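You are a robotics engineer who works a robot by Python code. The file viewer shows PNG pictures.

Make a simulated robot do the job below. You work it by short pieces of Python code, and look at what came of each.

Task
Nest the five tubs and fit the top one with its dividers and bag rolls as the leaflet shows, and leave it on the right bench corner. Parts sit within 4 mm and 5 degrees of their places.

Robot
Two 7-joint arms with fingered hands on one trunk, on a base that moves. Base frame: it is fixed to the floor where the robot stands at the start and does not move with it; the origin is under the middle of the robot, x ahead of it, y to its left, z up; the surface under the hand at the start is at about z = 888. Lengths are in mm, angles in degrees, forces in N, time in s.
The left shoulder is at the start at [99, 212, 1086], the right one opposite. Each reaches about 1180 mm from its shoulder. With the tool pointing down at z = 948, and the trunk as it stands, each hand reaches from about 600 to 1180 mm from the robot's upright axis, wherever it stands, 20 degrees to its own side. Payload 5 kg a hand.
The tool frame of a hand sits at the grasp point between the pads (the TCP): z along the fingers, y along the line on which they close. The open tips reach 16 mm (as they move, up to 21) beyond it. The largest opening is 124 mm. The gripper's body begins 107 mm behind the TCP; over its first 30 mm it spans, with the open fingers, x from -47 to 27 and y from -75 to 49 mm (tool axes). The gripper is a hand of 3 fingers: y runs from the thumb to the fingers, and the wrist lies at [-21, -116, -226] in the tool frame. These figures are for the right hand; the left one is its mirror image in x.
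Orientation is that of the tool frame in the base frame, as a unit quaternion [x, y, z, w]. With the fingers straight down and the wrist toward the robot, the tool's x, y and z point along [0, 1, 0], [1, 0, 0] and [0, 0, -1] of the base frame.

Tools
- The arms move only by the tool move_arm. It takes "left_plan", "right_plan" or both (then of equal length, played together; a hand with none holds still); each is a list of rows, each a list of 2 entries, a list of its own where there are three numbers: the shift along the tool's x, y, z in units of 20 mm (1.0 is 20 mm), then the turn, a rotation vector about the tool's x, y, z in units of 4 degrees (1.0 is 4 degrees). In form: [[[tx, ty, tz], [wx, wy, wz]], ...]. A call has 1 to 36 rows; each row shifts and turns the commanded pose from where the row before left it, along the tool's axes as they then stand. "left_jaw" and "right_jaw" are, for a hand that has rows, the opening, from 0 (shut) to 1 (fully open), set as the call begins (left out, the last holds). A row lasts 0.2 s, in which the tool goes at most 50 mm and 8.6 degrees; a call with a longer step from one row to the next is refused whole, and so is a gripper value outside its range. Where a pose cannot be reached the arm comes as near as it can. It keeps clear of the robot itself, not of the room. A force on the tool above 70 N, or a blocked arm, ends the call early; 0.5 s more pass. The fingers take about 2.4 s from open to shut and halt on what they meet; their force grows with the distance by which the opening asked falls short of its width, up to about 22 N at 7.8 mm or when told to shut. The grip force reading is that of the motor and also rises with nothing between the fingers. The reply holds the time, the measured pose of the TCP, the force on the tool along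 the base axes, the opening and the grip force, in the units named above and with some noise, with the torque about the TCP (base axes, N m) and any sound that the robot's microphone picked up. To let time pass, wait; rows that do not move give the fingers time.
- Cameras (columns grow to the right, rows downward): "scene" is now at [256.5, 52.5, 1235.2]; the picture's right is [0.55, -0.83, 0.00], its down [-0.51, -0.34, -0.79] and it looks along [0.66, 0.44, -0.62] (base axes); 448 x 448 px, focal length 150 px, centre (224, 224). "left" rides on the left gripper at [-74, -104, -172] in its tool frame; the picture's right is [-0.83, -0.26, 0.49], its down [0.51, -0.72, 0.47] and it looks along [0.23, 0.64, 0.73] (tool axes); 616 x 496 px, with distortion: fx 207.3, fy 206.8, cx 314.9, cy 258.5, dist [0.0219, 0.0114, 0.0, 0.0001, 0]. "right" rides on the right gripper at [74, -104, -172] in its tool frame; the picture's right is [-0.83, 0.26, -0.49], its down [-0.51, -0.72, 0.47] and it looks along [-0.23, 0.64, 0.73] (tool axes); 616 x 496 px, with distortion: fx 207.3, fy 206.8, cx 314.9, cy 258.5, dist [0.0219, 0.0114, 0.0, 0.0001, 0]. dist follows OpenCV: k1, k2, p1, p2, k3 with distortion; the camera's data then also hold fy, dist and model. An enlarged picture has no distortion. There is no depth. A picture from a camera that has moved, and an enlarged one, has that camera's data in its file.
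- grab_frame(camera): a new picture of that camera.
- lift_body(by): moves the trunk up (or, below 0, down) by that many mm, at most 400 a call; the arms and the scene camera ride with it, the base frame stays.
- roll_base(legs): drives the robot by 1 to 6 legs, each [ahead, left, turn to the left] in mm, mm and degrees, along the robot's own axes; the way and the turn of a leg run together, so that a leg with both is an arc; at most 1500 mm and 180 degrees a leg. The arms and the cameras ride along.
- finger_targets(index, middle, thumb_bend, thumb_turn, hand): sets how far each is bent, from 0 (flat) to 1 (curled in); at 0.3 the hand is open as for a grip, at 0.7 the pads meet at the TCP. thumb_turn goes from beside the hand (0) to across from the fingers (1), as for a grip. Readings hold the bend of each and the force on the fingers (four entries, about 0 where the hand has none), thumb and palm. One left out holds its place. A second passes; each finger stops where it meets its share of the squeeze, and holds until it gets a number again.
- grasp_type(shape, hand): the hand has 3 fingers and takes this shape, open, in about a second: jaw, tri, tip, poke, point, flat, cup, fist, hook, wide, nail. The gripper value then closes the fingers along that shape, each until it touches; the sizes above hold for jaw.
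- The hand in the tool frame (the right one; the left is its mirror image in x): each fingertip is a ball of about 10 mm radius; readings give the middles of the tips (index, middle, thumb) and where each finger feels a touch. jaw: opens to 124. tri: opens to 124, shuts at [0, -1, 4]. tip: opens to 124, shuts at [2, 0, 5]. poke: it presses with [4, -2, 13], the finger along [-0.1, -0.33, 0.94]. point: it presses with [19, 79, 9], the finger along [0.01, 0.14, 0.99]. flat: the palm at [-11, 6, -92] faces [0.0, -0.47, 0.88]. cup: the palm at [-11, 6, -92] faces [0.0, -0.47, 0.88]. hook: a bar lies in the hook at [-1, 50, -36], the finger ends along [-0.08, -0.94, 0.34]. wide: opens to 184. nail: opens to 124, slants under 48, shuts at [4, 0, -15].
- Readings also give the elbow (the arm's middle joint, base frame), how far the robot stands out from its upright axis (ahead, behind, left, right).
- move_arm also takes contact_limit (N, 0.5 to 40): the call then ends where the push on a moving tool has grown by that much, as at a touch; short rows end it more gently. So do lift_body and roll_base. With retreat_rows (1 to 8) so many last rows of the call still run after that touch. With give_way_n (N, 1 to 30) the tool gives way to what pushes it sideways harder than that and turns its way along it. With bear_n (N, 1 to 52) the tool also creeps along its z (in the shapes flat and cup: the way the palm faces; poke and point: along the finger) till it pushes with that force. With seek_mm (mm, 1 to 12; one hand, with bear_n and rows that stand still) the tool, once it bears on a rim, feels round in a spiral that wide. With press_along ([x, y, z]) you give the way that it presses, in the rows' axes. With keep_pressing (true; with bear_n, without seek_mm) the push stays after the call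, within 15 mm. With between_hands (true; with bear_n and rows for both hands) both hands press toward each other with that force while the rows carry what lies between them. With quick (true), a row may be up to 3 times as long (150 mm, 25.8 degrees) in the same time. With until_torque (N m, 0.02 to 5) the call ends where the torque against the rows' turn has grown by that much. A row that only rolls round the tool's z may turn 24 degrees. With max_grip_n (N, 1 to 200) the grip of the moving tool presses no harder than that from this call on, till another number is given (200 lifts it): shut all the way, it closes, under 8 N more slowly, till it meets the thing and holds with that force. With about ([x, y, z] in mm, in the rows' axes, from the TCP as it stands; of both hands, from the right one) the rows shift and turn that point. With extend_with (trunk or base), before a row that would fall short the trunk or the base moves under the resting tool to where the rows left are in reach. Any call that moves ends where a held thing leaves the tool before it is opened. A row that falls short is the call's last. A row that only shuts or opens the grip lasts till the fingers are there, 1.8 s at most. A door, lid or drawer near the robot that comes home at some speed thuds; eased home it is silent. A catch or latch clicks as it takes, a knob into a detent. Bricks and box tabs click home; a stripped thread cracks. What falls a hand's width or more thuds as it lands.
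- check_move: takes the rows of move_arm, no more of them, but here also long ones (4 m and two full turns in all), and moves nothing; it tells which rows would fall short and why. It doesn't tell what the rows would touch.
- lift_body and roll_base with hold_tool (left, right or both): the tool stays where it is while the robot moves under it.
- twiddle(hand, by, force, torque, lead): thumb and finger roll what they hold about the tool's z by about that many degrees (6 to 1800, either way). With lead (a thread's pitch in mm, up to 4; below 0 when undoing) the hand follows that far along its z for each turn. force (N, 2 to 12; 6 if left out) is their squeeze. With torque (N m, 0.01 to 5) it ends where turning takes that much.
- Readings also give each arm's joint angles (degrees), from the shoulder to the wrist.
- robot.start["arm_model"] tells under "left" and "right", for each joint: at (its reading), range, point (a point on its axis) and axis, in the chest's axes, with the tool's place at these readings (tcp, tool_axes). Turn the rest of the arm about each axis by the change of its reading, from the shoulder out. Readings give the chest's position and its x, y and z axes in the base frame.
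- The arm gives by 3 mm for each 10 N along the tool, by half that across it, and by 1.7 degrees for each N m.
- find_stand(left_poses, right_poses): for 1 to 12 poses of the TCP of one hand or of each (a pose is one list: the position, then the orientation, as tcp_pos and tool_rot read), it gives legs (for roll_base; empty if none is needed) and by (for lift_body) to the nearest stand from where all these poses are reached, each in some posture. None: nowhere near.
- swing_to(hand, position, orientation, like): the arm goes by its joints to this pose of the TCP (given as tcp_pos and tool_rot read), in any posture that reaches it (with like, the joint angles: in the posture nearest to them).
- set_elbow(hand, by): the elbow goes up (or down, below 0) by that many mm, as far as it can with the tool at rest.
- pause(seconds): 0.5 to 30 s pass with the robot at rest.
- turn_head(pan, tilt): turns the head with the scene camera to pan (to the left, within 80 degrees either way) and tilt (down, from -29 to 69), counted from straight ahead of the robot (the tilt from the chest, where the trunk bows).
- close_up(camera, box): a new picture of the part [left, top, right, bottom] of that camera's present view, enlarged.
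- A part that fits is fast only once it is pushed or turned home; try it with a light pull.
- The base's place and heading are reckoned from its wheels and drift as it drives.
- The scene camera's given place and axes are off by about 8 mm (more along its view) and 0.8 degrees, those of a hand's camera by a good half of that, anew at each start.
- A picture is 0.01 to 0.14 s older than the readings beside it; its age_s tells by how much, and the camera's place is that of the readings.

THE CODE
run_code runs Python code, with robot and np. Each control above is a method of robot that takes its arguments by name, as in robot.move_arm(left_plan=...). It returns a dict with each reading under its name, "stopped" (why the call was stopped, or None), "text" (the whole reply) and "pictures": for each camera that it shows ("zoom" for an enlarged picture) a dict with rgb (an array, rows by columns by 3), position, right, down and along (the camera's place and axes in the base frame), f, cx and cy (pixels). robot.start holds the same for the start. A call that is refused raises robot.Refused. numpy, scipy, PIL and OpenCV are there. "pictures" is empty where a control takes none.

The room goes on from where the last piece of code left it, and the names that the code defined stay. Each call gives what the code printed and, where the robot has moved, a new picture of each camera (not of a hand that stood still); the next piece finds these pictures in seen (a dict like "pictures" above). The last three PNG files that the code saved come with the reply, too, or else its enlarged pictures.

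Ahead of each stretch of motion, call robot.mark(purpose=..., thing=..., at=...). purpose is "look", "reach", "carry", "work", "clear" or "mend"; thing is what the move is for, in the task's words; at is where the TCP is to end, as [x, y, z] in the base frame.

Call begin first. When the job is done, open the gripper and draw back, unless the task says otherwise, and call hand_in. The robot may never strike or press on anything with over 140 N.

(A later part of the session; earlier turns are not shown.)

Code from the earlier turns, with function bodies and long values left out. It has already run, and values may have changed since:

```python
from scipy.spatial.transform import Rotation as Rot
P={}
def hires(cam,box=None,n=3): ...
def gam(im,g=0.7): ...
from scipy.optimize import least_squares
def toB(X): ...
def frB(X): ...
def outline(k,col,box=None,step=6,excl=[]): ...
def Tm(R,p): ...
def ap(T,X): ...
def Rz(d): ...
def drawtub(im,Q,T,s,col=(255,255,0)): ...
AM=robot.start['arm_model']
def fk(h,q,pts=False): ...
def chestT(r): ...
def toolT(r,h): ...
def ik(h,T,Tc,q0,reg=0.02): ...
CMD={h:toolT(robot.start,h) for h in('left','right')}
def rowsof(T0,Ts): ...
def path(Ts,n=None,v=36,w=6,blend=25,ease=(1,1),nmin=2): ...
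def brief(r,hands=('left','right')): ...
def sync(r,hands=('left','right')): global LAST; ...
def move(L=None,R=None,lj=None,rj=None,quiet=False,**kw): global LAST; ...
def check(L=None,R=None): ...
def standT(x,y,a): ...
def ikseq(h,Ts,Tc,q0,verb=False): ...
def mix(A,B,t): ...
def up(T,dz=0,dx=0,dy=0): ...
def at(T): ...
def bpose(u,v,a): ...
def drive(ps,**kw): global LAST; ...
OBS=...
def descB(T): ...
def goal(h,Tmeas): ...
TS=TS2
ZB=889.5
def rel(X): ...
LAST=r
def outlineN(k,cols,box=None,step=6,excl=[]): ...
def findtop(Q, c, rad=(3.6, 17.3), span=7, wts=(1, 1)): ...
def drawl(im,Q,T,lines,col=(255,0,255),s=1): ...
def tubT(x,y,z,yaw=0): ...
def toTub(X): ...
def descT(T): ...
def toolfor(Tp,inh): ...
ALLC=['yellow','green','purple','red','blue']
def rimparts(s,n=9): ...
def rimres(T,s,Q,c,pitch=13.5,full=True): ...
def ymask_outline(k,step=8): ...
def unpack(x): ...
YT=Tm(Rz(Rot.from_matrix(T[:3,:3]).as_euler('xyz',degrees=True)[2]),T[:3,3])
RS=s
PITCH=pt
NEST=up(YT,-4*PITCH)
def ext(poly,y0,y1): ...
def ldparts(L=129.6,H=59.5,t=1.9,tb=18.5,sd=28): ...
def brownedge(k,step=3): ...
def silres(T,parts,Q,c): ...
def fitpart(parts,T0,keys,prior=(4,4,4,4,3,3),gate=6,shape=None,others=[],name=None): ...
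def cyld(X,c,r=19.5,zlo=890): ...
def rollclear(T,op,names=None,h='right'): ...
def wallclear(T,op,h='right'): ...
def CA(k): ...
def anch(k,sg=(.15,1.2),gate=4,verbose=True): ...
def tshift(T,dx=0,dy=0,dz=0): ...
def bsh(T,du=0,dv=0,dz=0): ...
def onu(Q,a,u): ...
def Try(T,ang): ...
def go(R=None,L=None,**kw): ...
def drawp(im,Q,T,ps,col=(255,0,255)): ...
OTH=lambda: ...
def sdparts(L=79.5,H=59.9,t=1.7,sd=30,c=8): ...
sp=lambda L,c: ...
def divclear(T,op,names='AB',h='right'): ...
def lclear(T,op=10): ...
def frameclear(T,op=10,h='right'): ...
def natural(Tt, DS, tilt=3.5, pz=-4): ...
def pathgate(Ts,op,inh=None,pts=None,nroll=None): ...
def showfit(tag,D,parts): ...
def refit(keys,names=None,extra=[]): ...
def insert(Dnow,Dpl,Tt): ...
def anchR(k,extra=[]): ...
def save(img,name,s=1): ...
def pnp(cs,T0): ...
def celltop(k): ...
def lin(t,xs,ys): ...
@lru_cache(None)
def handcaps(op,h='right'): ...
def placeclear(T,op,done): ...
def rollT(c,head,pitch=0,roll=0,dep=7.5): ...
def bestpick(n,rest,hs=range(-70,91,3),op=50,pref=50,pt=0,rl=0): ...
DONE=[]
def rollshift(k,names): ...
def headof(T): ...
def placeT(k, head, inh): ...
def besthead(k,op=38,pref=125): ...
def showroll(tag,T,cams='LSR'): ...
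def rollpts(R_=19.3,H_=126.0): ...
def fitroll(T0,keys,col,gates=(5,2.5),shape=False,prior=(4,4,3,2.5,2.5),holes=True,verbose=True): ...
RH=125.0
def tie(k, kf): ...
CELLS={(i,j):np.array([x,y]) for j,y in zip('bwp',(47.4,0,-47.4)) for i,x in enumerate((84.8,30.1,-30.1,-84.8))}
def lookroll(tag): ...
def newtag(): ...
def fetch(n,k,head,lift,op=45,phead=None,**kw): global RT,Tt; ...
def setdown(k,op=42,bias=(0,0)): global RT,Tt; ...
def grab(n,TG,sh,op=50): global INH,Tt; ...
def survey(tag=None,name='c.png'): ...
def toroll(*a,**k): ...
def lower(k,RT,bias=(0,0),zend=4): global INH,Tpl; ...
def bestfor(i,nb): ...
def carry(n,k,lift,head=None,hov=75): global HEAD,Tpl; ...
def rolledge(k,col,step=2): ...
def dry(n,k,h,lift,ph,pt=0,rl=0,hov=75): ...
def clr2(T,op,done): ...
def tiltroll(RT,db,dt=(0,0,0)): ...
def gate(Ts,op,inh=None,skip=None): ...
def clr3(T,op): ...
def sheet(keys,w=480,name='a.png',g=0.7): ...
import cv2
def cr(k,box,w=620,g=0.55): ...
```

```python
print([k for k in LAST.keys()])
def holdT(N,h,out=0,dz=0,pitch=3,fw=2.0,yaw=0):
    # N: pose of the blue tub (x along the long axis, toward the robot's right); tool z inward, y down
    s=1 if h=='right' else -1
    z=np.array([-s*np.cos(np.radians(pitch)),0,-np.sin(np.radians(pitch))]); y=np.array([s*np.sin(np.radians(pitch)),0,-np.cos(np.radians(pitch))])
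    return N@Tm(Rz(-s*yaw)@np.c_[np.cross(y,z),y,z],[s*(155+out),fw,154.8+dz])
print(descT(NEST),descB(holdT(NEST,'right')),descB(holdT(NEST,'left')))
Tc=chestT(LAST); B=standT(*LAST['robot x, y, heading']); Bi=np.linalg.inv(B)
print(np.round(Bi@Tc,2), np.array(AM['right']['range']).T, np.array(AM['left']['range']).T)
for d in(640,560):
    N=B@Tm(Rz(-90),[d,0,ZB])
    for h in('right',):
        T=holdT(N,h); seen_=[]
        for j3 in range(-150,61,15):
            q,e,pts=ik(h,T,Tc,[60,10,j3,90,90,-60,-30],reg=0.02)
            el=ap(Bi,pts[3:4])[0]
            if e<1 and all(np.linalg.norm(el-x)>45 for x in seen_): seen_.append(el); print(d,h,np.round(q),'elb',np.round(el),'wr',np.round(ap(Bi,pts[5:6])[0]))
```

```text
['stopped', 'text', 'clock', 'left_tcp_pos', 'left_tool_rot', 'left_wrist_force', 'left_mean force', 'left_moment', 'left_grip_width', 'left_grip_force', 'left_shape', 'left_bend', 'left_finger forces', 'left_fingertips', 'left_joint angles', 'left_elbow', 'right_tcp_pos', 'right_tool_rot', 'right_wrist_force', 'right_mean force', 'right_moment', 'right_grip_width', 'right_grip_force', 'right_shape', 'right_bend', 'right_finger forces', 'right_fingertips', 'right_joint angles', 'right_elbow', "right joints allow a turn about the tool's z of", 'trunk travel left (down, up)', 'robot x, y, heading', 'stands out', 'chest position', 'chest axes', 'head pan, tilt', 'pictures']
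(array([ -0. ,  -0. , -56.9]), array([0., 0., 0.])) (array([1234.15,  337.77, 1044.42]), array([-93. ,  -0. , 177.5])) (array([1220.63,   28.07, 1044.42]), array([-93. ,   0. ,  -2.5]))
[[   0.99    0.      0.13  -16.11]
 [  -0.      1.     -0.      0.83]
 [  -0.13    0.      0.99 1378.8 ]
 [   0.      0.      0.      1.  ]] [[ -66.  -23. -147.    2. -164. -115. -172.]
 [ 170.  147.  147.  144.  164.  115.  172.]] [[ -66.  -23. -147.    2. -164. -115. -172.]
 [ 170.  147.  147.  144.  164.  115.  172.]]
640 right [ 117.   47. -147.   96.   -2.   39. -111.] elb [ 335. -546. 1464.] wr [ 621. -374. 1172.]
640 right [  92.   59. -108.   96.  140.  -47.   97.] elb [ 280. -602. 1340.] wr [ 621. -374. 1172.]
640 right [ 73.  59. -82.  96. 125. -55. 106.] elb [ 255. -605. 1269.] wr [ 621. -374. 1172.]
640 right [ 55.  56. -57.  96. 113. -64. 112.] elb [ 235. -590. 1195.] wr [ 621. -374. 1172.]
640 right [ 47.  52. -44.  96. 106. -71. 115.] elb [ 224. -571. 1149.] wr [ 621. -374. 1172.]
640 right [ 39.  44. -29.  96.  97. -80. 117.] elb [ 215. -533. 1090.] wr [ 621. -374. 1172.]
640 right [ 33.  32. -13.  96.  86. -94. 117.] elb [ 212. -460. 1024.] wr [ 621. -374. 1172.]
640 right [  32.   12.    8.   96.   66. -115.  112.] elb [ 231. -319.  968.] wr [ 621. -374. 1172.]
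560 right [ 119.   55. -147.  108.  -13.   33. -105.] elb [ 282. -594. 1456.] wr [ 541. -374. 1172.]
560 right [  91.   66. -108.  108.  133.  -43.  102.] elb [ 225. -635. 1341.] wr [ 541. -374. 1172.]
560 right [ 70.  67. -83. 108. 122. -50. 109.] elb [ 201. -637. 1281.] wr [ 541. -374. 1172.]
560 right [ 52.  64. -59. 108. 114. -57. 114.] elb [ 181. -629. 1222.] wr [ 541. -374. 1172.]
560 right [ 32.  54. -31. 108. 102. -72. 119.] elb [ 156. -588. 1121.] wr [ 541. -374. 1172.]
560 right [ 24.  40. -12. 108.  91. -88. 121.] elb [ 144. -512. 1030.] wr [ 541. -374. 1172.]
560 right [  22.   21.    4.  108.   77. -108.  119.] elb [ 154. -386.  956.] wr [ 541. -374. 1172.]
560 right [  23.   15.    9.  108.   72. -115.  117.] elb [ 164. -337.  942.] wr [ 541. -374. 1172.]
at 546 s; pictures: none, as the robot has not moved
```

```python
sync(LAST,('left','right')); Tc=chestT(LAST)
print(LAST['left_joint angles'],LAST['right_joint angles'],descB(CMD['left']))
def nestclear(T,op,h,N=None):
    N=NEST if N is None else N
    p,rad,lab=handcaps(op,h); X=ap(np.linalg.inv(N)@T,p); A=np.abs(X)
    def box(hx,hy,z0,z1): return np.linalg.norm(np.maximum(np.c_[A[:,0]-hx,A[:,1]-hy,np.maximum(z0-X[:,2],X[:,2]-z1)],0),axis=1)
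    d=np.minimum(np.minimum(box(152.3,102.6,121,188.5),box(159.1,27.4,127,186)),box(121+24.3*np.clip(X[:,2],0,121)/134,71.4+24.3*np.clip(X[:,2],0,121)/134,0,121))-rad
    return round(float(d.min()),1),round(float((X[:,2]-rad).min()))
PRE={h:holdT(NEST,h,out=55) for h in('left','right')}
QE={}
for h,q0 in(('right',[73,30,-82,96,125,-55,106]),('left',None)):
    qs=np.array(LAST[h+'_joint angles'])
    if q0 is None:
        for q0 in([73,60,82,96,-125,-55,-106],[73,60,-82,96,125,-55,106],[73,60,82,96,-125,55,-106],qs):
            q,e,pts=ik(h,PRE[h],Tc,q0); print(h,np.round(q),round(e,1),np.round(toB(pts[3])))
    else:
        q,e,pts=ik(h,PRE[h],Tc,q0); QE[h]=q; print(h,np.round(q),round(e,1),np.round(toB(pts[3])))
```

```text
[112.0, 69.0, -95.8, 82.6, 108.1, -69.7, 9.7] [89.0, -5.4, -88.8, 59.2, 118.9, -71.2, -68.9] (array([1172.57,  -35.37, 1269.6 ]), array([-169.59,   18.16,  -97.01]))
right [ 77.  45. -88. 102. 109. -41. 131.] 0.0 [1528.  960. 1252.]
left [ 103.   13.  130.   65. -101. -104.   17.] 0.0 [1406.   89. 1401.]
left [ 72.  66. -78.  65. 136. -84.  76.] 0.0 [1656. -199. 1285.]
left [ 40.  41.   3.  65. -95. 115. -92.] 0.0 [1637.  -90. 1094.]
left [  90.   66. -106.   65.  149.  -79.   70.] 0.0 [1639. -198. 1336.]
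at 546 s; pictures: none, as the robot has not moved
```

```python
qs=np.array(LAST['right_joint angles']); qe=QE['right']; T0=CMD['right']
def ori(f): return (Tc@fk('right',qs+(qe-qs)*f))[:3,:3]
p0=toB(T0[:3,3]); p1=toB(PRE['right'][:3,3]); print(p0,p1)
wr=[T0,up(T0,62),Tm(ori(0.2),frB([1266,160,1158])),Tm(ori(0.45),frB([1255,265,1172])),Tm(ori(0.72),frB([1244,375,1152])),Tm(ori(0.93),frB([1238,402,1090])),PRE['right']]
TR=path(wr,n=36,v=44,w=7.6,blend=25,ease=(1.3,1.3))
L0_=CMD['left']; wl=[L0_,bsh(mix(L0_,PRE['left'],0.6),0,-22,0),PRE['left']]
TL=[L0_]*8+path(wl,n=28,v=40,w=7,blend=60,ease=(2,2))
def steps(T0,Ts): 
    r=np.array(rowsof(T0,Ts)); return np.round(np.linalg.norm(r[:,0],axis=1)*20).astype(int).tolist(),np.round(np.linalg.norm(r[:,1],axis=1)*4,1).tolist()
print(steps(T0,TR)); print(steps(L0_,TL))
print('R tub',[round(placeclear(T,38,DONE)) for T in TR[:10]]); print('R nest',[nestclear(T,38,'right')[0] for T in TR[4:]],'frame',min(frameclear(T,38)[0] for T in TR))
print('L nest',[nestclear(T,88,'left')[0] for T in TL[8:]],nestclear(TL[-1],88,'left'),'frame',min(frameclear(T,88,'left')[0] for T in TL))
from scipy.spatial.distance import cdist
print('hands',min(cdist(ap(a,handcaps(38)[0]),ap(b,handcaps(88,'left')[0])).min() for a,b in zip(TR,TL)))
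o=ikseq('right',TR[::3],Tc,qs); print([np.round(x[0]).astype(int).tolist() for x in o])
print(check(L=TL,R=TR))
```

```text
[1272.97   97.56 1064.7 ] [1236.54  392.72 1044.42]
([6, 19, 28, 15, 11, 11, 11, 11, 11, 13, 14, 14, 14, 14, 14, 14, 14, 13, 14, 14, 14, 14, 14, 14, 13, 11, 11, 11, 11, 11, 11, 12, 18, 14, 8, 3], [0.0, 0.0, 0.7, 5.2, 6.8, 6.8, 6.8, 6.8, 6.8, 6.8, 6.8, 6.8, 6.8, 6.8, 6.8, 6.8, 6.8, 6.8, 6.8, 6.8, 6.8, 6.8, 6.8, 6.8, 6.8, 6.8, 6.8, 6.8, 6.8, 6.8, 6.8, 6.8, 6.0, 4.3, 2.6, 0.9])
([0, 0, 0, 0, 0, 0, 0, 0, 1, 3, 5, 7, 10, 10, 10, 10, 10, 10, 10, 10, 10, 10, 10, 10, 10, 10, 11, 11, 11, 11, 10, 8, 6, 4, 3, 1], [0.0, 0.0, 0.0, 0.0, 0.0, 0.0, 0.0, 0.0, 0.5, 1.5, 2.5, 3.4, 4.4, 4.7, 4.7, 4.7, 4.7, 4.7, 4.7, 4.7, 4.7, 4.7, 4.7, 4.7, 4.7, 4.7, 4.7, 4.7, 4.7, 4.7, 4.3, 3.5, 2.8, 2.0, 1.2, 0.4])
R tub [0, 7, 31, 42, 46, 52, 57, 60, 65, 66]
R nest [39.8, 45.2, 50.1, 53.7, 57.2, 58.8, 59.1, 59.3, 59.5, 59.7, 59.8, 60.0, 59.8, 56.6, 51.2, 45.9, 40.7, 35.7, 31.5, 32.2, 37.2, 40.4, 38.7, 34.3, 33.2, 35.4, 40.4, 43.8, 41.6, 36.9, 33.5, 32.7] frame 163.5
L nest [176.3, 172.9, 167.3, 159.6, 149.9, 139.8, 130.0, 120.7, 112.0, 103.9, 96.7, 90.4, 85.2, 81.3, 77.6, 73.2, 69.4, 66.0, 62.2, 58.3, 54.5, 50.8, 47.4, 45.7, 44.2, 41.6, 40.2, 39.7] (39.7, 68) frame 164.5
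hands 118.75863102899804
[[89, -5, -89, 59, 119, -72, -69], [93, -4, -87, 61, 121, -73, -61], [95, 1, -89, 65, 124, -70, -42], [97, 6, -91, 69, 126, -66, -24], [98, 12, -94, 73, 129, -63, -6], [100, 18, -98, 79, 132, -58, 11], [101, 25, -102, 84, 135, -54, 27], [103, 31, -106, 88, 138, -49, 43], [105, 36, -112, 93, 141, -45, 58], [106, 38, -117, 97, 144, -38, 73], [108, 40, -123, 100, 149, -31, 87], [107, 38, -128, 102, 154, -23, 98]]
every row is in reach
left fingertips at the last pose, as now bent (base frame): [[1691.0, -51.0, 1015.0], [1714.0, -45.0, 1015.0], [1698.0, -47.0, 1076.0]]
right fingertips at the last pose, as now bent (base frame): [[1594.0, 352.0, 1017.0], [1618.0, 357.0, 1018.0], [1603.0, 352.0, 1076.0]]
at 546 s; pictures: scene
```

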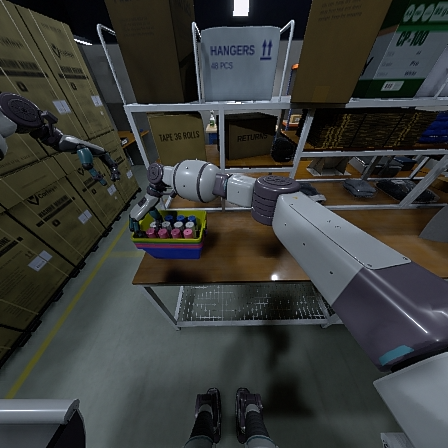

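```python
robot.mark(purpose='reach',thing='nest of tubs',at=at(PRE['right']))
r=move(L=TL,R=TR,lj=88/124)
t=newtag(); P['S'+t]=hires('scene',[125,195,220,275],2); anch('S'+t)
im=gam(P['S'+t],0.6).copy()
for k in DONE:
    c0=tubT(*CELLS[k],RH)[:3,3]; b,sb,_=findtop(CA('S'+t),c0,wts=(1,.7),span=8); print(k,np.round(toTub(b)[:2]-CELLS[k],1),round(sb,1))
    drawl(im,CA('S'+t),Tm(np.eye(3),c0),[np.array([[r_*np.cos(t_),r_*np.sin(t_),0] for t_ in np.linspace(0,6.3,30)]) for r_ in(3.6,17.6)])
save(im,'a.png'); print(t)
```

```text
t 553.8 stopped: None | base [2196.4, 575.4, -163.8] out [750.0, 260.0, 783.0, 597.0] trunk [-561.0, 2.0]
  left tcp [1700.8, -53.5, 1045.7] off [-0.1  -1.36  1.28] 0.5deg F [0.2, 0.1, -0.3] M [0.02, 0.0, 0.03] w 88.5 gf 0.1 ff [0.0, 0.1, 0.0, 0.0, 0.1, 0.0]
    q [88.3, 65.5, -104.3, 64.1, 147.6, -79.6, 70.0] elbow [2152.3, -95.8, 1332.9] tips [[-8.2, 52.7, 5.3], [15.9, 54.6, 4.9], [0.5, -55.3, 3.4]]
  right tcp [1601.5, 357.6, 1045.8] off [1.71 2.09 1.38] 0.7deg F [1.5, -0.5, -0.9] M [-0.02, 0.02, 0.01] w 38.9 gf 0.1 ff [0.0, 0.1, 0.0, 0.1, 0.0, 0.1]
    q [99.4, 41.4, -118.3, 102.7, 135.5, -25.0, 115.3] elbow [1687.3, 954.9, 1375.3] tips [[8.6, 28.7, 5.1], [-15.6, 29.4, 4.7], [-0.2, -30.1, 2.6]]
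  * left joints allow a turn about the tool's z of [160.0, -40.0]
  * right joints allow a turn about the tool's z of [90.0, -360.0]
S114 473 tub seen shifted by [-0.2  0.1 -0.1] res 0.2
(0, 'b') [0.6 0.9] 2.9
(1, 'b') [-1.1  2.3] 3.1
(2, 'b') [-0.8 -0. ] 3.0
(3, 'b') [1.4 0.7] 2.9
(0, 'w') [0.5 1.3] 3.0
(1, 'w') [1.5 1.3] 3.1
(2, 'w') [-0.6  1.6] 2.9
(3, 'w') [ 1.6 -1.2] 3.2
(0, 'p') [1.5 0.2] 3.1
(1, 'p') [-0.   0.6] 3.1
(2, 'p') [ 1.7 -0.6] 3.2
(3, 'p') [1.5 1.3] 3.1
114
at 554 s; pictures: scene, right, left, a.png
```

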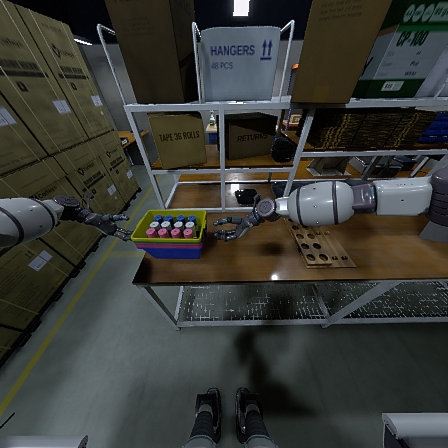

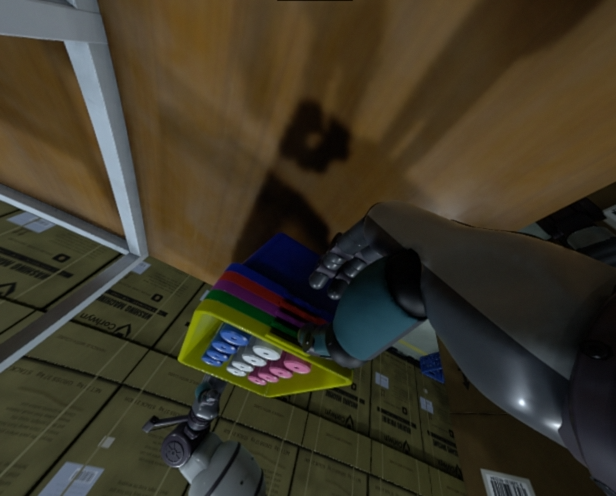

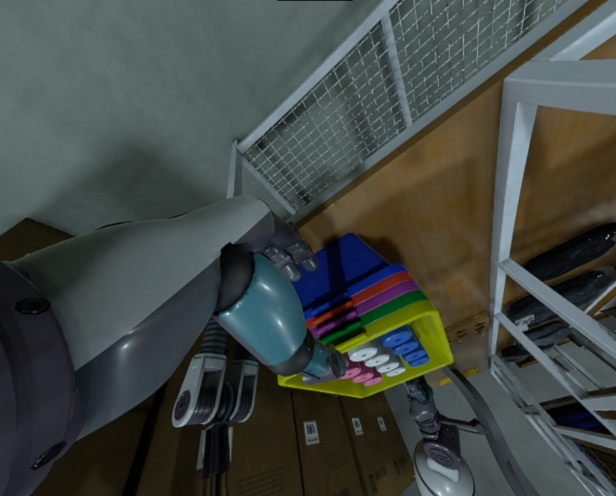

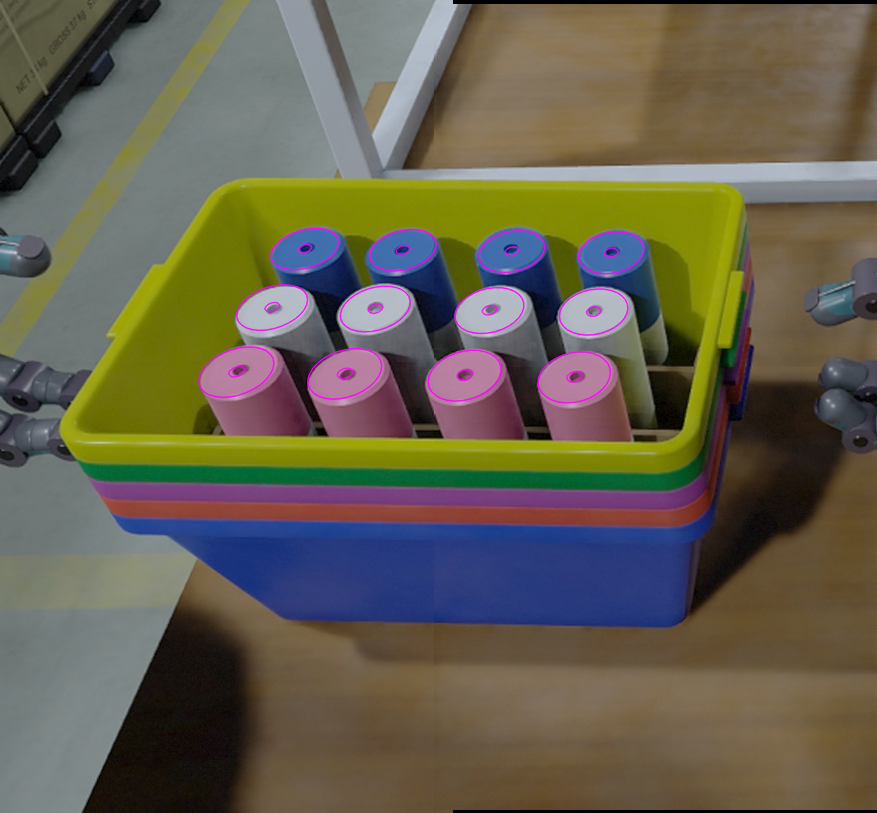

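```python
st=ap(NEST,[0,-640,0]); sb=toB(st); print(sb)
robot.mark(purpose='reach',thing='nest of tubs',at=at(PRE['right']))
t0=LAST['clock']
r=drive([bpose(sb[0],sb[1],177.5)],hold_tool='both'); sync(r,('left','right')); print('took',r['clock']-t0)
```

```text
[1868.78  154.94  889.62]
[[ -4. 280.  -2.]]
t 559.8 stopped: None | base [2275.9, 308.5, -165.8] out [735.0, 260.0, 701.0, 706.0] trunk [-562.0, 2.0]
  left tcp [1702.7, -48.7, 1044.8] off [1.8  3.44 0.38] 0.2deg F [0.4, -0.4, -1.0] M [0.0, -0.01, 0.01] w 88.5 gf 0.0 ff [0.1, 0.0, 0.1, 0.1, 0.0, 0.0]
    q [91.2, 61.7, -106.9, 92.7, 141.5, -52.0, 92.3] elbow [2171.6, -350.1, 1338.2] tips [[-8.2, 52.7, 5.3], [15.9, 54.6, 4.9], [0.5, -55.3, 3.4]]
  right tcp [1603.4, 359.2, 1046.1] off [3.61 3.69 1.68] 0.4deg F [0.5, 0.0, -0.1] M [0.01, -0.01, -0.02] w 38.9 gf 0.1 ff [0.0, 0.0, 0.0, 0.0, 0.1, 0.1]
    q [94.1, 62.0, -110.9, 93.9, 143.4, -49.9, 91.4] elbow [1876.0, 848.5, 1351.7] tips [[8.6, 28.7, 5.1], [-15.6, 29.4, 4.7], [-0.2, -30.1, 2.6]]
took 6.0
at 560 s; pictures: scene, right, left
```

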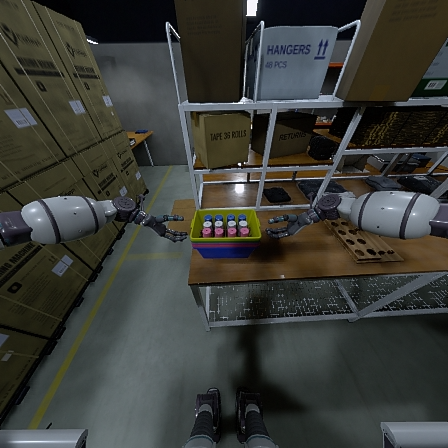

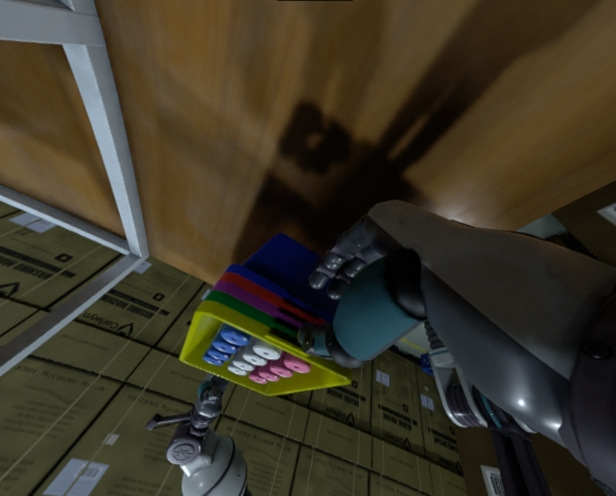

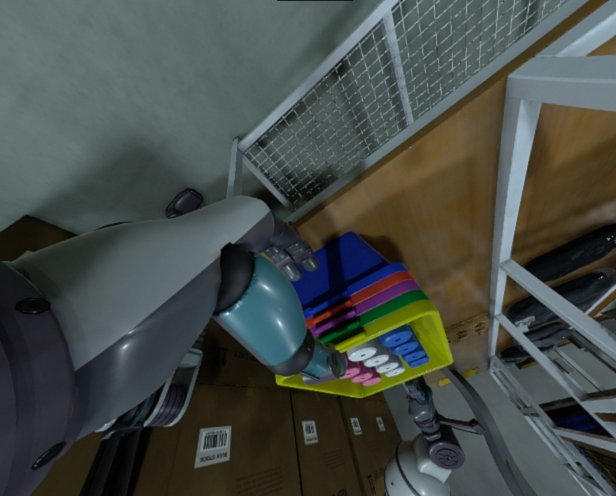

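```python
Tc=chestT(LAST); B=standT(*LAST['robot x, y, heading']); Bi=np.linalg.inv(B)
def ikel(h,T,zel,q0):
    G=np.linalg.inv(Tc)@T; lo,hi=np.array(AM[h]['range']).T
    def f(q):
        F,pts=fk(h,q,True); return np.r_[F[:3,3]-G[:3,3],np.degrees(Rot.from_matrix(F[:3,:3].T@G[:3,:3]).as_rotvec())*3,(ap(Tc,pts)[3,2]-zel)*0.2]
    s=least_squares(f,np.clip(q0,lo+1,hi-1),bounds=(lo,hi)); F,pts=fk(h,s.x,True); return s.x,ap(Bi@Tc,pts)
for h in('right','left'):
    for T,nm in((CMD[h],'pre'),(holdT(NEST,h),'hold'),(holdT(NEST,h,dz=45),'lift')):
        for z in(1030,1005,985):
            q,pts=ikel(h,T,z,[33,25,-5,96,80,-100,115]); print(h,nm,z,np.round(q),np.round(pts[3]),np.round(pts[5]))
    q,pts=ikel(h,CMD[h],LAST[h+'_elbow'][2],LAST[h+'_joint angles']); print('now',np.round(q),np.round(pts[3]),np.round(ap(Bi,np.array(LAST[h+'_elbow']))))
```

```text
right pre 1030 [ 31.  35.  -8.  94.  88. -97. 114.] [ 199. -484. 1030.] [ 616. -433. 1173.]
right pre 1005 [  31.   28.   -2.   94.   82. -103.  113.] [ 206. -442. 1005.] [ 616. -433. 1173.]
right pre 985 [  31.   21.    5.   94.   75. -111.  112.] [ 216. -393.  985.] [ 616. -433. 1173.]
right hold 1030 [ 33.  34. -14.  96.  87. -92. 118.] [ 213. -473. 1030.] [ 622. -375. 1172.]
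right hold 1005 [ 32.  28.  -8.  96.  81. -99. 117.] [ 215. -433. 1005.] [ 622. -375. 1172.]
right hold 985 [  31.   21.   -1.   96.   75. -105.  115.] [ 220. -389.  985.] [ 622. -375. 1172.]
right lift 1030 [ 35.  31. -11.  98.  86. -97. 121.] [ 229. -459. 1030.] [ 622. -375. 1217.]
right lift 1005 [  34.   25.   -4.   98.   80. -105.  121.] [ 234. -413. 1005.] [ 622. -375. 1217.]
right lift 985 [  34.   16.    4.   98.   72. -113.  118.] [ 245. -352.  985.] [ 622. -375. 1217.]
now [  94.   62. -111.   94.  143.  -50.   92.] [ 257. -623. 1352.] [ 255. -622. 1352.]
left pre 1030 [ 32.  34.  -8.  93.  87. -98. 113.] [ 205.  471. 1030.] [ 622.  425. 1172.]
left pre 1005 [  31.   28.   -1.   93.   81. -105.  112.] [ 212.  428. 1005.] [ 622.  425. 1172.]
left pre 985 [  32.   20.    6.   93.   73. -112.  111.] [224. 376. 985.] [ 622.  425. 1172.]
left hold 1030 [ 33.  33. -14.  95.  87. -93. 117.] [ 215.  463. 1030.] [ 625.  373. 1172.]
left hold 1005 [  32.   27.   -7.   95.   81. -100.  116.] [ 218.  423. 1005.] [ 625.  373. 1172.]
left hold 985 [  32.   21.   -0.   95.   75. -107.  114.] [224. 377. 985.] [ 625.  373. 1172.]
left lift 1030 [ 35.  31. -10.  97.  86. -98. 121.] [ 231.  450. 1030.] [ 625.  373. 1217.]
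left lift 1005 [  34.   24.   -3.   97.   80. -106.  120.] [ 237.  402. 1005.] [ 625.  373. 1217.]
left lift 985 [  35.   15.    5.   97.   71. -115.  117.] [249. 339. 985.] [ 625.  373. 1217.]
now [  90.   62. -106.   93.  141.  -52.   93.] [ 258.  614. 1338.] [ 263.  613. 1338.]
at 560 s; pictures: none, as the robot has not moved
```

```python
robot.mark(purpose='reach',thing='nest of tubs',at=at(PRE['right']))
for h in('right','left'):
    r=robot.set_elbow(hand=h,by=round(994-LAST[h+'_elbow'][2])); LAST=r; brief(r,[h])
sync(r,('left','right')); print(r['text'][-400:])
```

```text
t 564.0 stopped: None | base [2275.9, 308.4, -165.7] out [735.0, 260.0, 702.0, 531.0] trunk [-562.0, 2.0]
  right tcp [1603.7, 359.2, 1045.9] off [ 0.3  0.  -0.2] 0.3deg F [-0.5, 0.0, -0.2] M [-0.02, -0.02, -0.01] w 38.9 gf 0.1 ff [0.0, 0.0, 0.1, 0.0, 0.0, 0.1]
    q [30.8, 25.1, 1.7, 93.9, 78.5, -106.9, 112.6] elbow [1969.7, 666.0, 993.5] tips [[8.6, 28.7, 5.1], [-15.6, 29.4, 4.7], [-0.2, -30.1, 2.6]]
t 568.0 stopped: None | base [2275.9, 308.4, -165.7] out [735.0, 260.0, 529.0, 531.0] trunk [-562.0, 2.0]
  left tcp [1701.3, -49.7, 1044.9] off [-1.4 -1.   0.1] 0.1deg F [0.3, -0.2, 0.0] M [0.04, 0.02, 0.0] w 88.5 gf 0.0 ff [0.1, 0.1, 0.0, 0.0, 0.0, 0.0]
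    q [31.5, 24.2, 2.0, 92.7, 77.6, -108.2, 111.6] elbow [2163.7, -139.4, 997.2] tips [[-8.2, 52.7, 5.3], [15.9, 54.6, 4.9], [0.5, -55.3, 3.4]]
6]]
right_joint angles: [30.8, 25.1, 1.6, 93.8, 78.5, -106.8, 112.5]
right_elbow: [1969.7, 666.0, 993.5]
trunk travel left (down, up): [-562.0, 2.0]
robot x, y, heading: [2275.9, 308.4, -165.7]
stands out: [735.0, 260.0, 529.0, 531.0]
chest position: [2290.7, 313.8, 1380.5]
chest axes: [[-0.9623, -0.2426, -0.1233], [0.2445, -0.9696, -0.0001], [-0.1195, -0.0303, 0.9924]]
head pan, tilt: [0.0, 42.0]
at 568 s; pictures: scene
```

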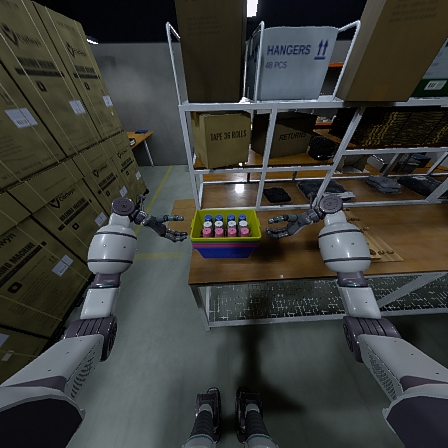

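```python
P['S115']=hires('scene',[150,195,305,275],2); P['R115']=hires('right',[165,215,375,410],2); P['L115']=hires('left',[260,215,470,410],2)
save(gam(P['S115'],0.6),'a.png'); save(gam(P['R115'],0.5),'b.png'); save(gam(P['L115'],0.5),'c.png')
```

```text
at 568 s; pictures: a.png, b.png, c.png
```

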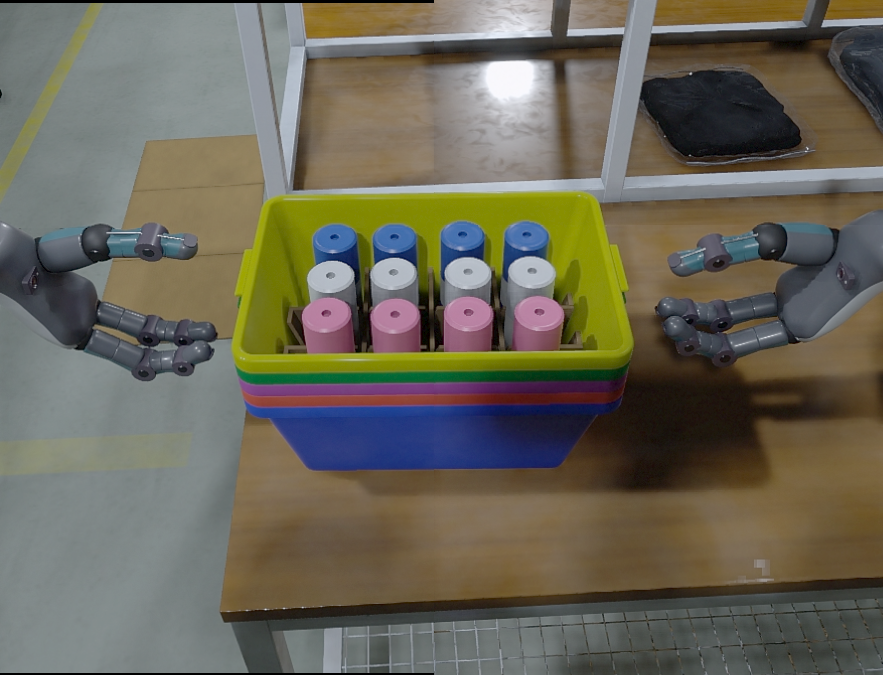

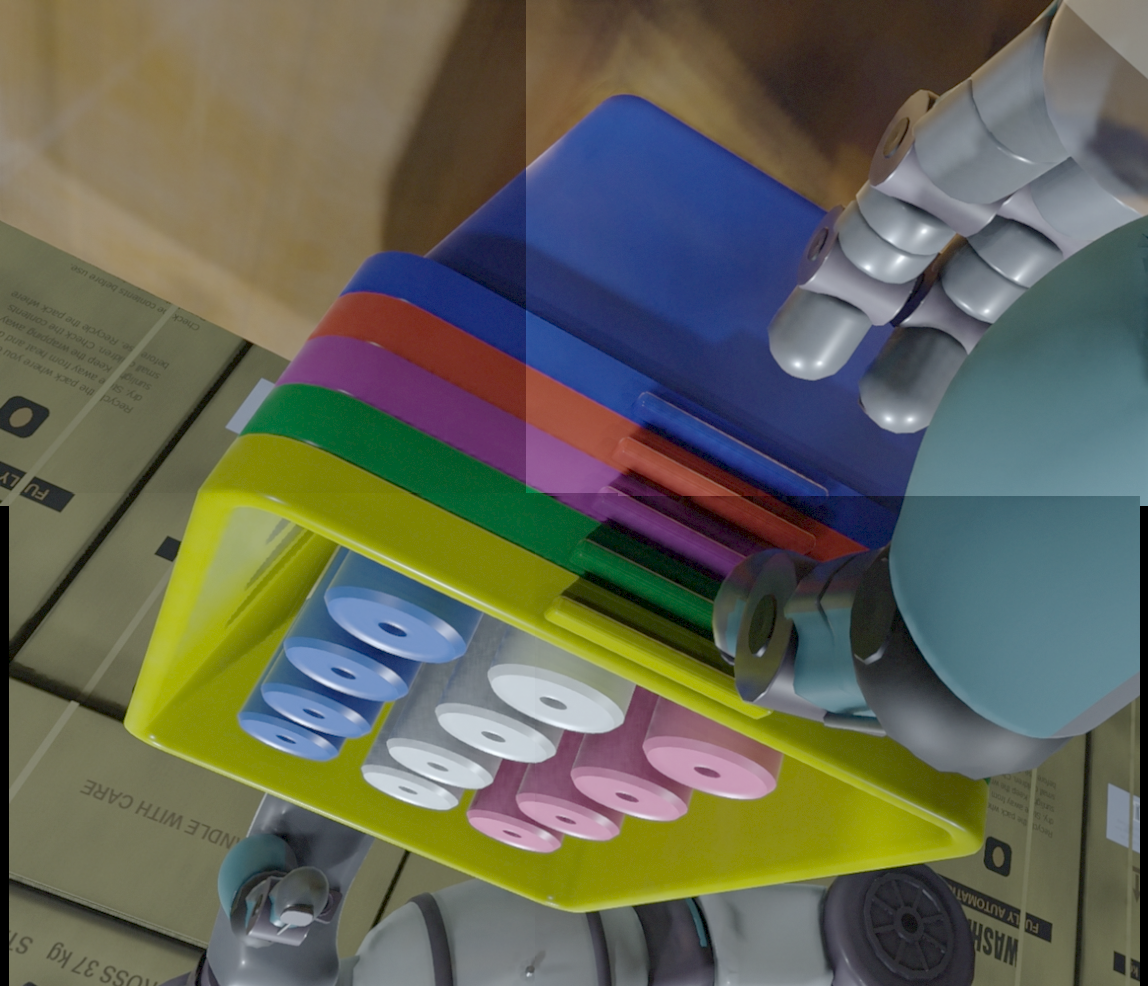

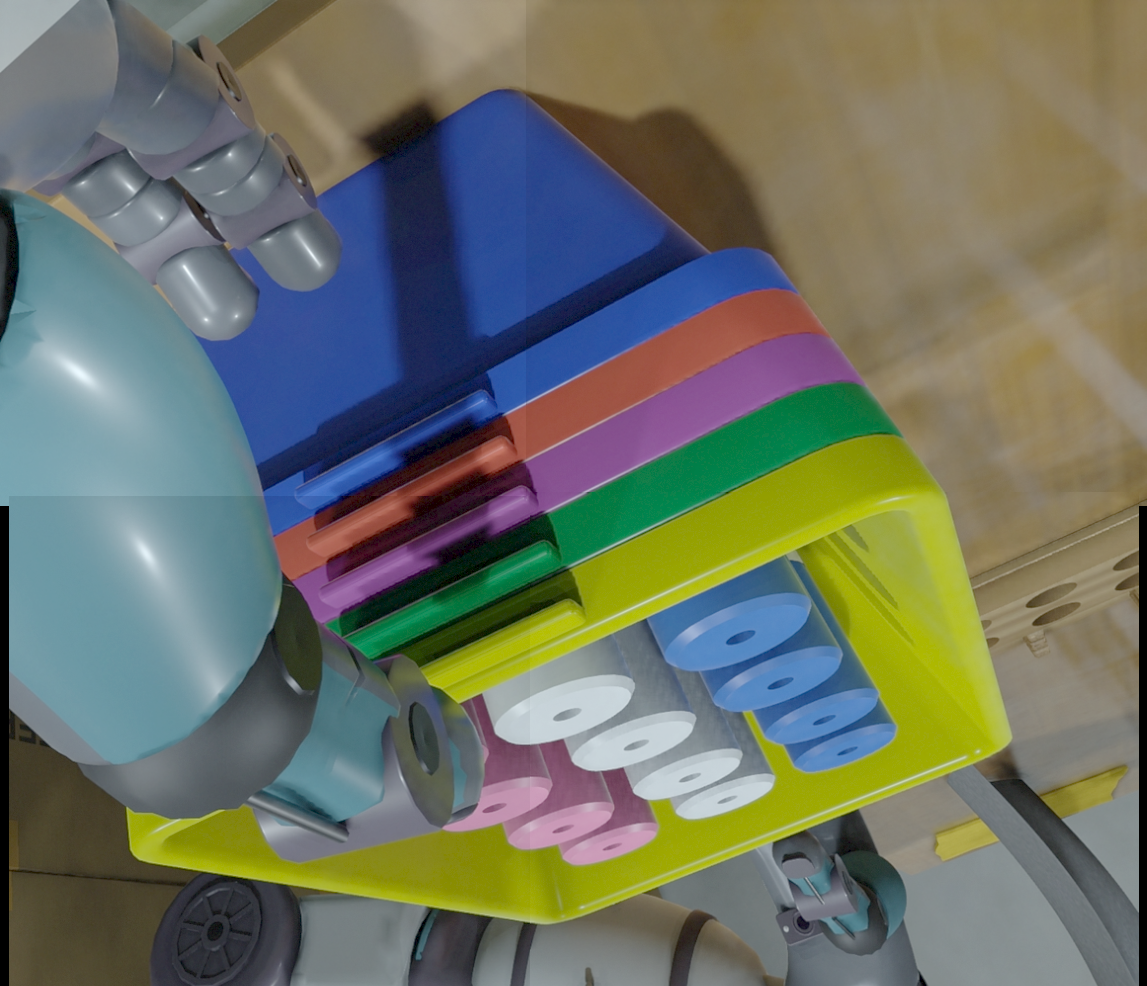

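```python
def fitY(keys,T0,gates=(14,6,3),tilt=0.3,zs=6,full=True,verbose=True):
    D=[(k,CA(k),outlineN(k,ALLC,None,4) if full else outline(k,'yellow',None,5)) for k in keys]
    mk=lambda x:T0@Tm(np.eye(3),[0,0,70])@Tm(Rot.from_rotvec(np.radians(x[3:])).as_matrix(),x[:3])@Tm(np.eye(3),[0,0,-70])
    x=np.zeros(6)
    for gt in gates:
        V=[]
        for k,Q,c in D:
            sc=np.linalg.norm(Q['position']-ap(T0,[0,0,100]))/Q['f']; V.append((Q,c[np.abs(rimres(mk(x),RS,Q,c,PITCH,full))*sc<gt],sc))
        def f(x):
            o=np.concatenate([rimres(mk(x),RS,Q,c,PITCH,full)*sc/np.sqrt(max(len(c),40)/40) for Q,c,sc in V])
            return np.r_[np.sign(o)*np.sqrt(np.log1p((o/fs)**2))*fs/0.2,x/[30,30,zs,tilt,tilt,5]]
        for fs in(gt/8,0.15): x=least_squares(f,x).x
    T=mk(x)
    if verbose: print(keys,'shift',np.round(x,2),[(len(c),round(float(np.median(np.abs(rimres(T,RS,Q,c,PITCH,full)))*sc),2)) for Q,c,sc in V])
    return T
YS={k:fitY([k],YT) for k in('S115','R115','L115')}; YA=fitY(['S115','R115','L115'],YT)
ims=[]
for k in YS:
    im=gam(P[k],0.55).copy(); drawtub(im,CA(k),YS[k],TS,(0,255,255)); drawtub(im,CA(k),up(YS[k],-4*PITCH),TS,(255,255,255)); ims.append(cv2.resize(im,None,fx=640/im.shape[1],fy=640/im.shape[1],interpolation=cv2.INTER_AREA))
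H_=max(i.shape[0] for i in ims); save(np.hstack([np.pad(i,((0,H_-i.shape[0]),(0,0),(0,0))) for i in ims]),'a.png')
for h,k in(('right','R115'),('left','L115')): print(h,'tool in nest frame',np.round(ap(np.linalg.inv(up(YS[k],-4*PITCH)),toolT(LAST,h)[:3,3]),1),'by scene',np.round(ap(np.linalg.inv(up(YS['S115'],-4*PITCH)),toolT(LAST,h)[:3,3]),1))
```

```text
['S115'] shift [ 0.9  -0.6  -0.55  0.01 -0.29 -0.19] [(285, 0.48)]
['R115'] shift [ 1.    1.11 -0.69 -0.18 -0.18 -0.42] [(485, 0.3)]
['L115'] shift [ 0.12 -2.12  1.36 -0.04 -0.2   0.06] [(494, 0.28)]
['S115', 'R115', 'L115'] shift [ 2.12 -1.34  0.66 -0.47 -0.21  0.5 ] [(271, 0.73), (406, 1.17), (497, 0.5)]
right tool in nest frame [211.5  -0.4 156.6] by scene [211.8   0.8 156.1]
left tool in nest frame [-207.6    3.3  154.6] by scene [-208.2    0.9  156.9]
at 568 s; pictures: a.png
```

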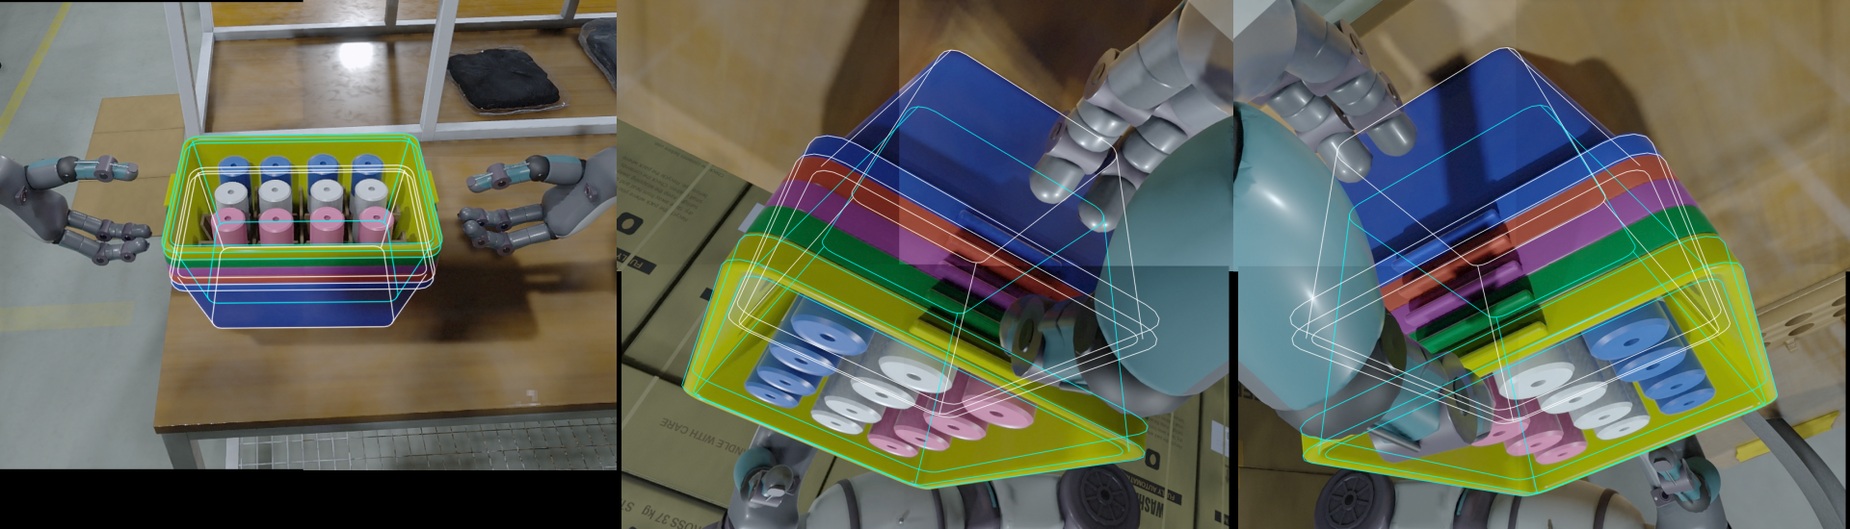

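```python
NH={'right':up(YS['R115'],-4*PITCH),'left':up(YS['L115'],-4*PITCH)}
def level(T):
    a=np.degrees(np.arctan2(T[1,0],T[0,0])); return Tm(Rz(a),T[:3,3])
G={h:goal(h,holdT(level(NH[h]),h,out=-0.5)) for h in NH}
fr=[0.03,0.1,0.2,0.32,0.46,0.6,0.73,0.84,0.92,0.97,1.0,1.0]
Tr={h:[mix(CMD[h],G[h],f) for f in fr] for h in G}
robot.mark(purpose='reach',thing='nest of tubs',at=at(G['right']))
r=go(L=Tr['left'],R=Tr['right'],rj=84/184,lj=84/124,contact_limit=4)
P['R116']=hires('right',[130,170,400,430],2); P['L116']=hires('left',[230,170,500,430],2); P['S116']=hires('scene',[150,195,305,275],2)
YS={k:fitY([k],YT,gates=(6,3)) for k in('S116','R116','L116')}
for h,k in(('right','R116'),('left','L116')):
    Ni=np.linalg.inv(up(YS[k],-4*PITCH)); print(h,'tips in nest frame',np.round(ap(Ni@toolT(LAST,h),np.array(LAST[h+'_fingertips'])),1).tolist())
save(np.hstack([gam(P[k],0.5)[:1000,:1000] for k in('R116','L116')]),'a.png')
```

```text
t 571.2 stopped: None | base [2276.0, 308.4, -165.7] out [734.0, 260.0, 527.0, 514.0] trunk [-562.0, 2.0]
  left tcp [1689.1, 2.9, 1046.4] off [-0.6   0.26  0.62] 0.2deg F [0.3, -1.1, -0.6] M [-0.06, 0.01, -0.05] w 84.7 gf 0.0 ff [0.1, 1.0, 0.1, 0.1, 0.0, 0.0]
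    q [32.4, 29.5, -9.3, 95.8, 83.2, -97.7, 116.8] elbow [2175.2, -170.3, 1013.1] tips [[-8.3, 52.5, 4.2], [15.7, 52.3, 4.6], [-0.3, -52.6, 3.8]]
  right tcp [1614.6, 302.6, 1042.9] off [ 1.52 -0.29 -0.83] 0.1deg F [-0.3, 0.3, -0.3] M [-0.02, -0.02, 0.01] w 80.5 gf 0.0 ff [0.0, 0.1, 0.0, 0.0, 0.0, 0.0]
    q [31.4, 27.2, -7.1, 96.3, 80.9, -98.9, 117.0] elbow [1963.3, 671.4, 1004.0] tips [[8.5, 51.3, 4.5], [-15.6, 51.0, 4.6], [-0.1, -53.3, 3.1]]
  * left_touch [None, [11.6, 52.1, 15.9], None]
  * left joints allow a turn about the tool's z of [260.0, -100.0]
  * right joints allow a turn about the tool's z of [100.0, -260.0]
['S116'] shift [ 0.76 -0.3  -1.    0.08 -0.25 -0.15] [(273, 0.45)]
['R116'] shift [-0.5  -0.01 -0.18 -0.05  0.09 -0.36] [(432, 0.32)]
['L116'] shift [-0.94 -1.36  0.93 -0.11 -0.13  0.12] [(436, 0.3)]
right tips in nest frame [[153.7, 9.8, 102.3], [153.5, -14.3, 102.5], [149.5, 1.1, 206.8]]
left tips in nest frame [[-151.3, 9.9, 103.5], [-150.9, -14.1, 103.7], [-145.9, 2.1, 208.5]]
at 571 s; pictures: scene, right, left, a.png
```

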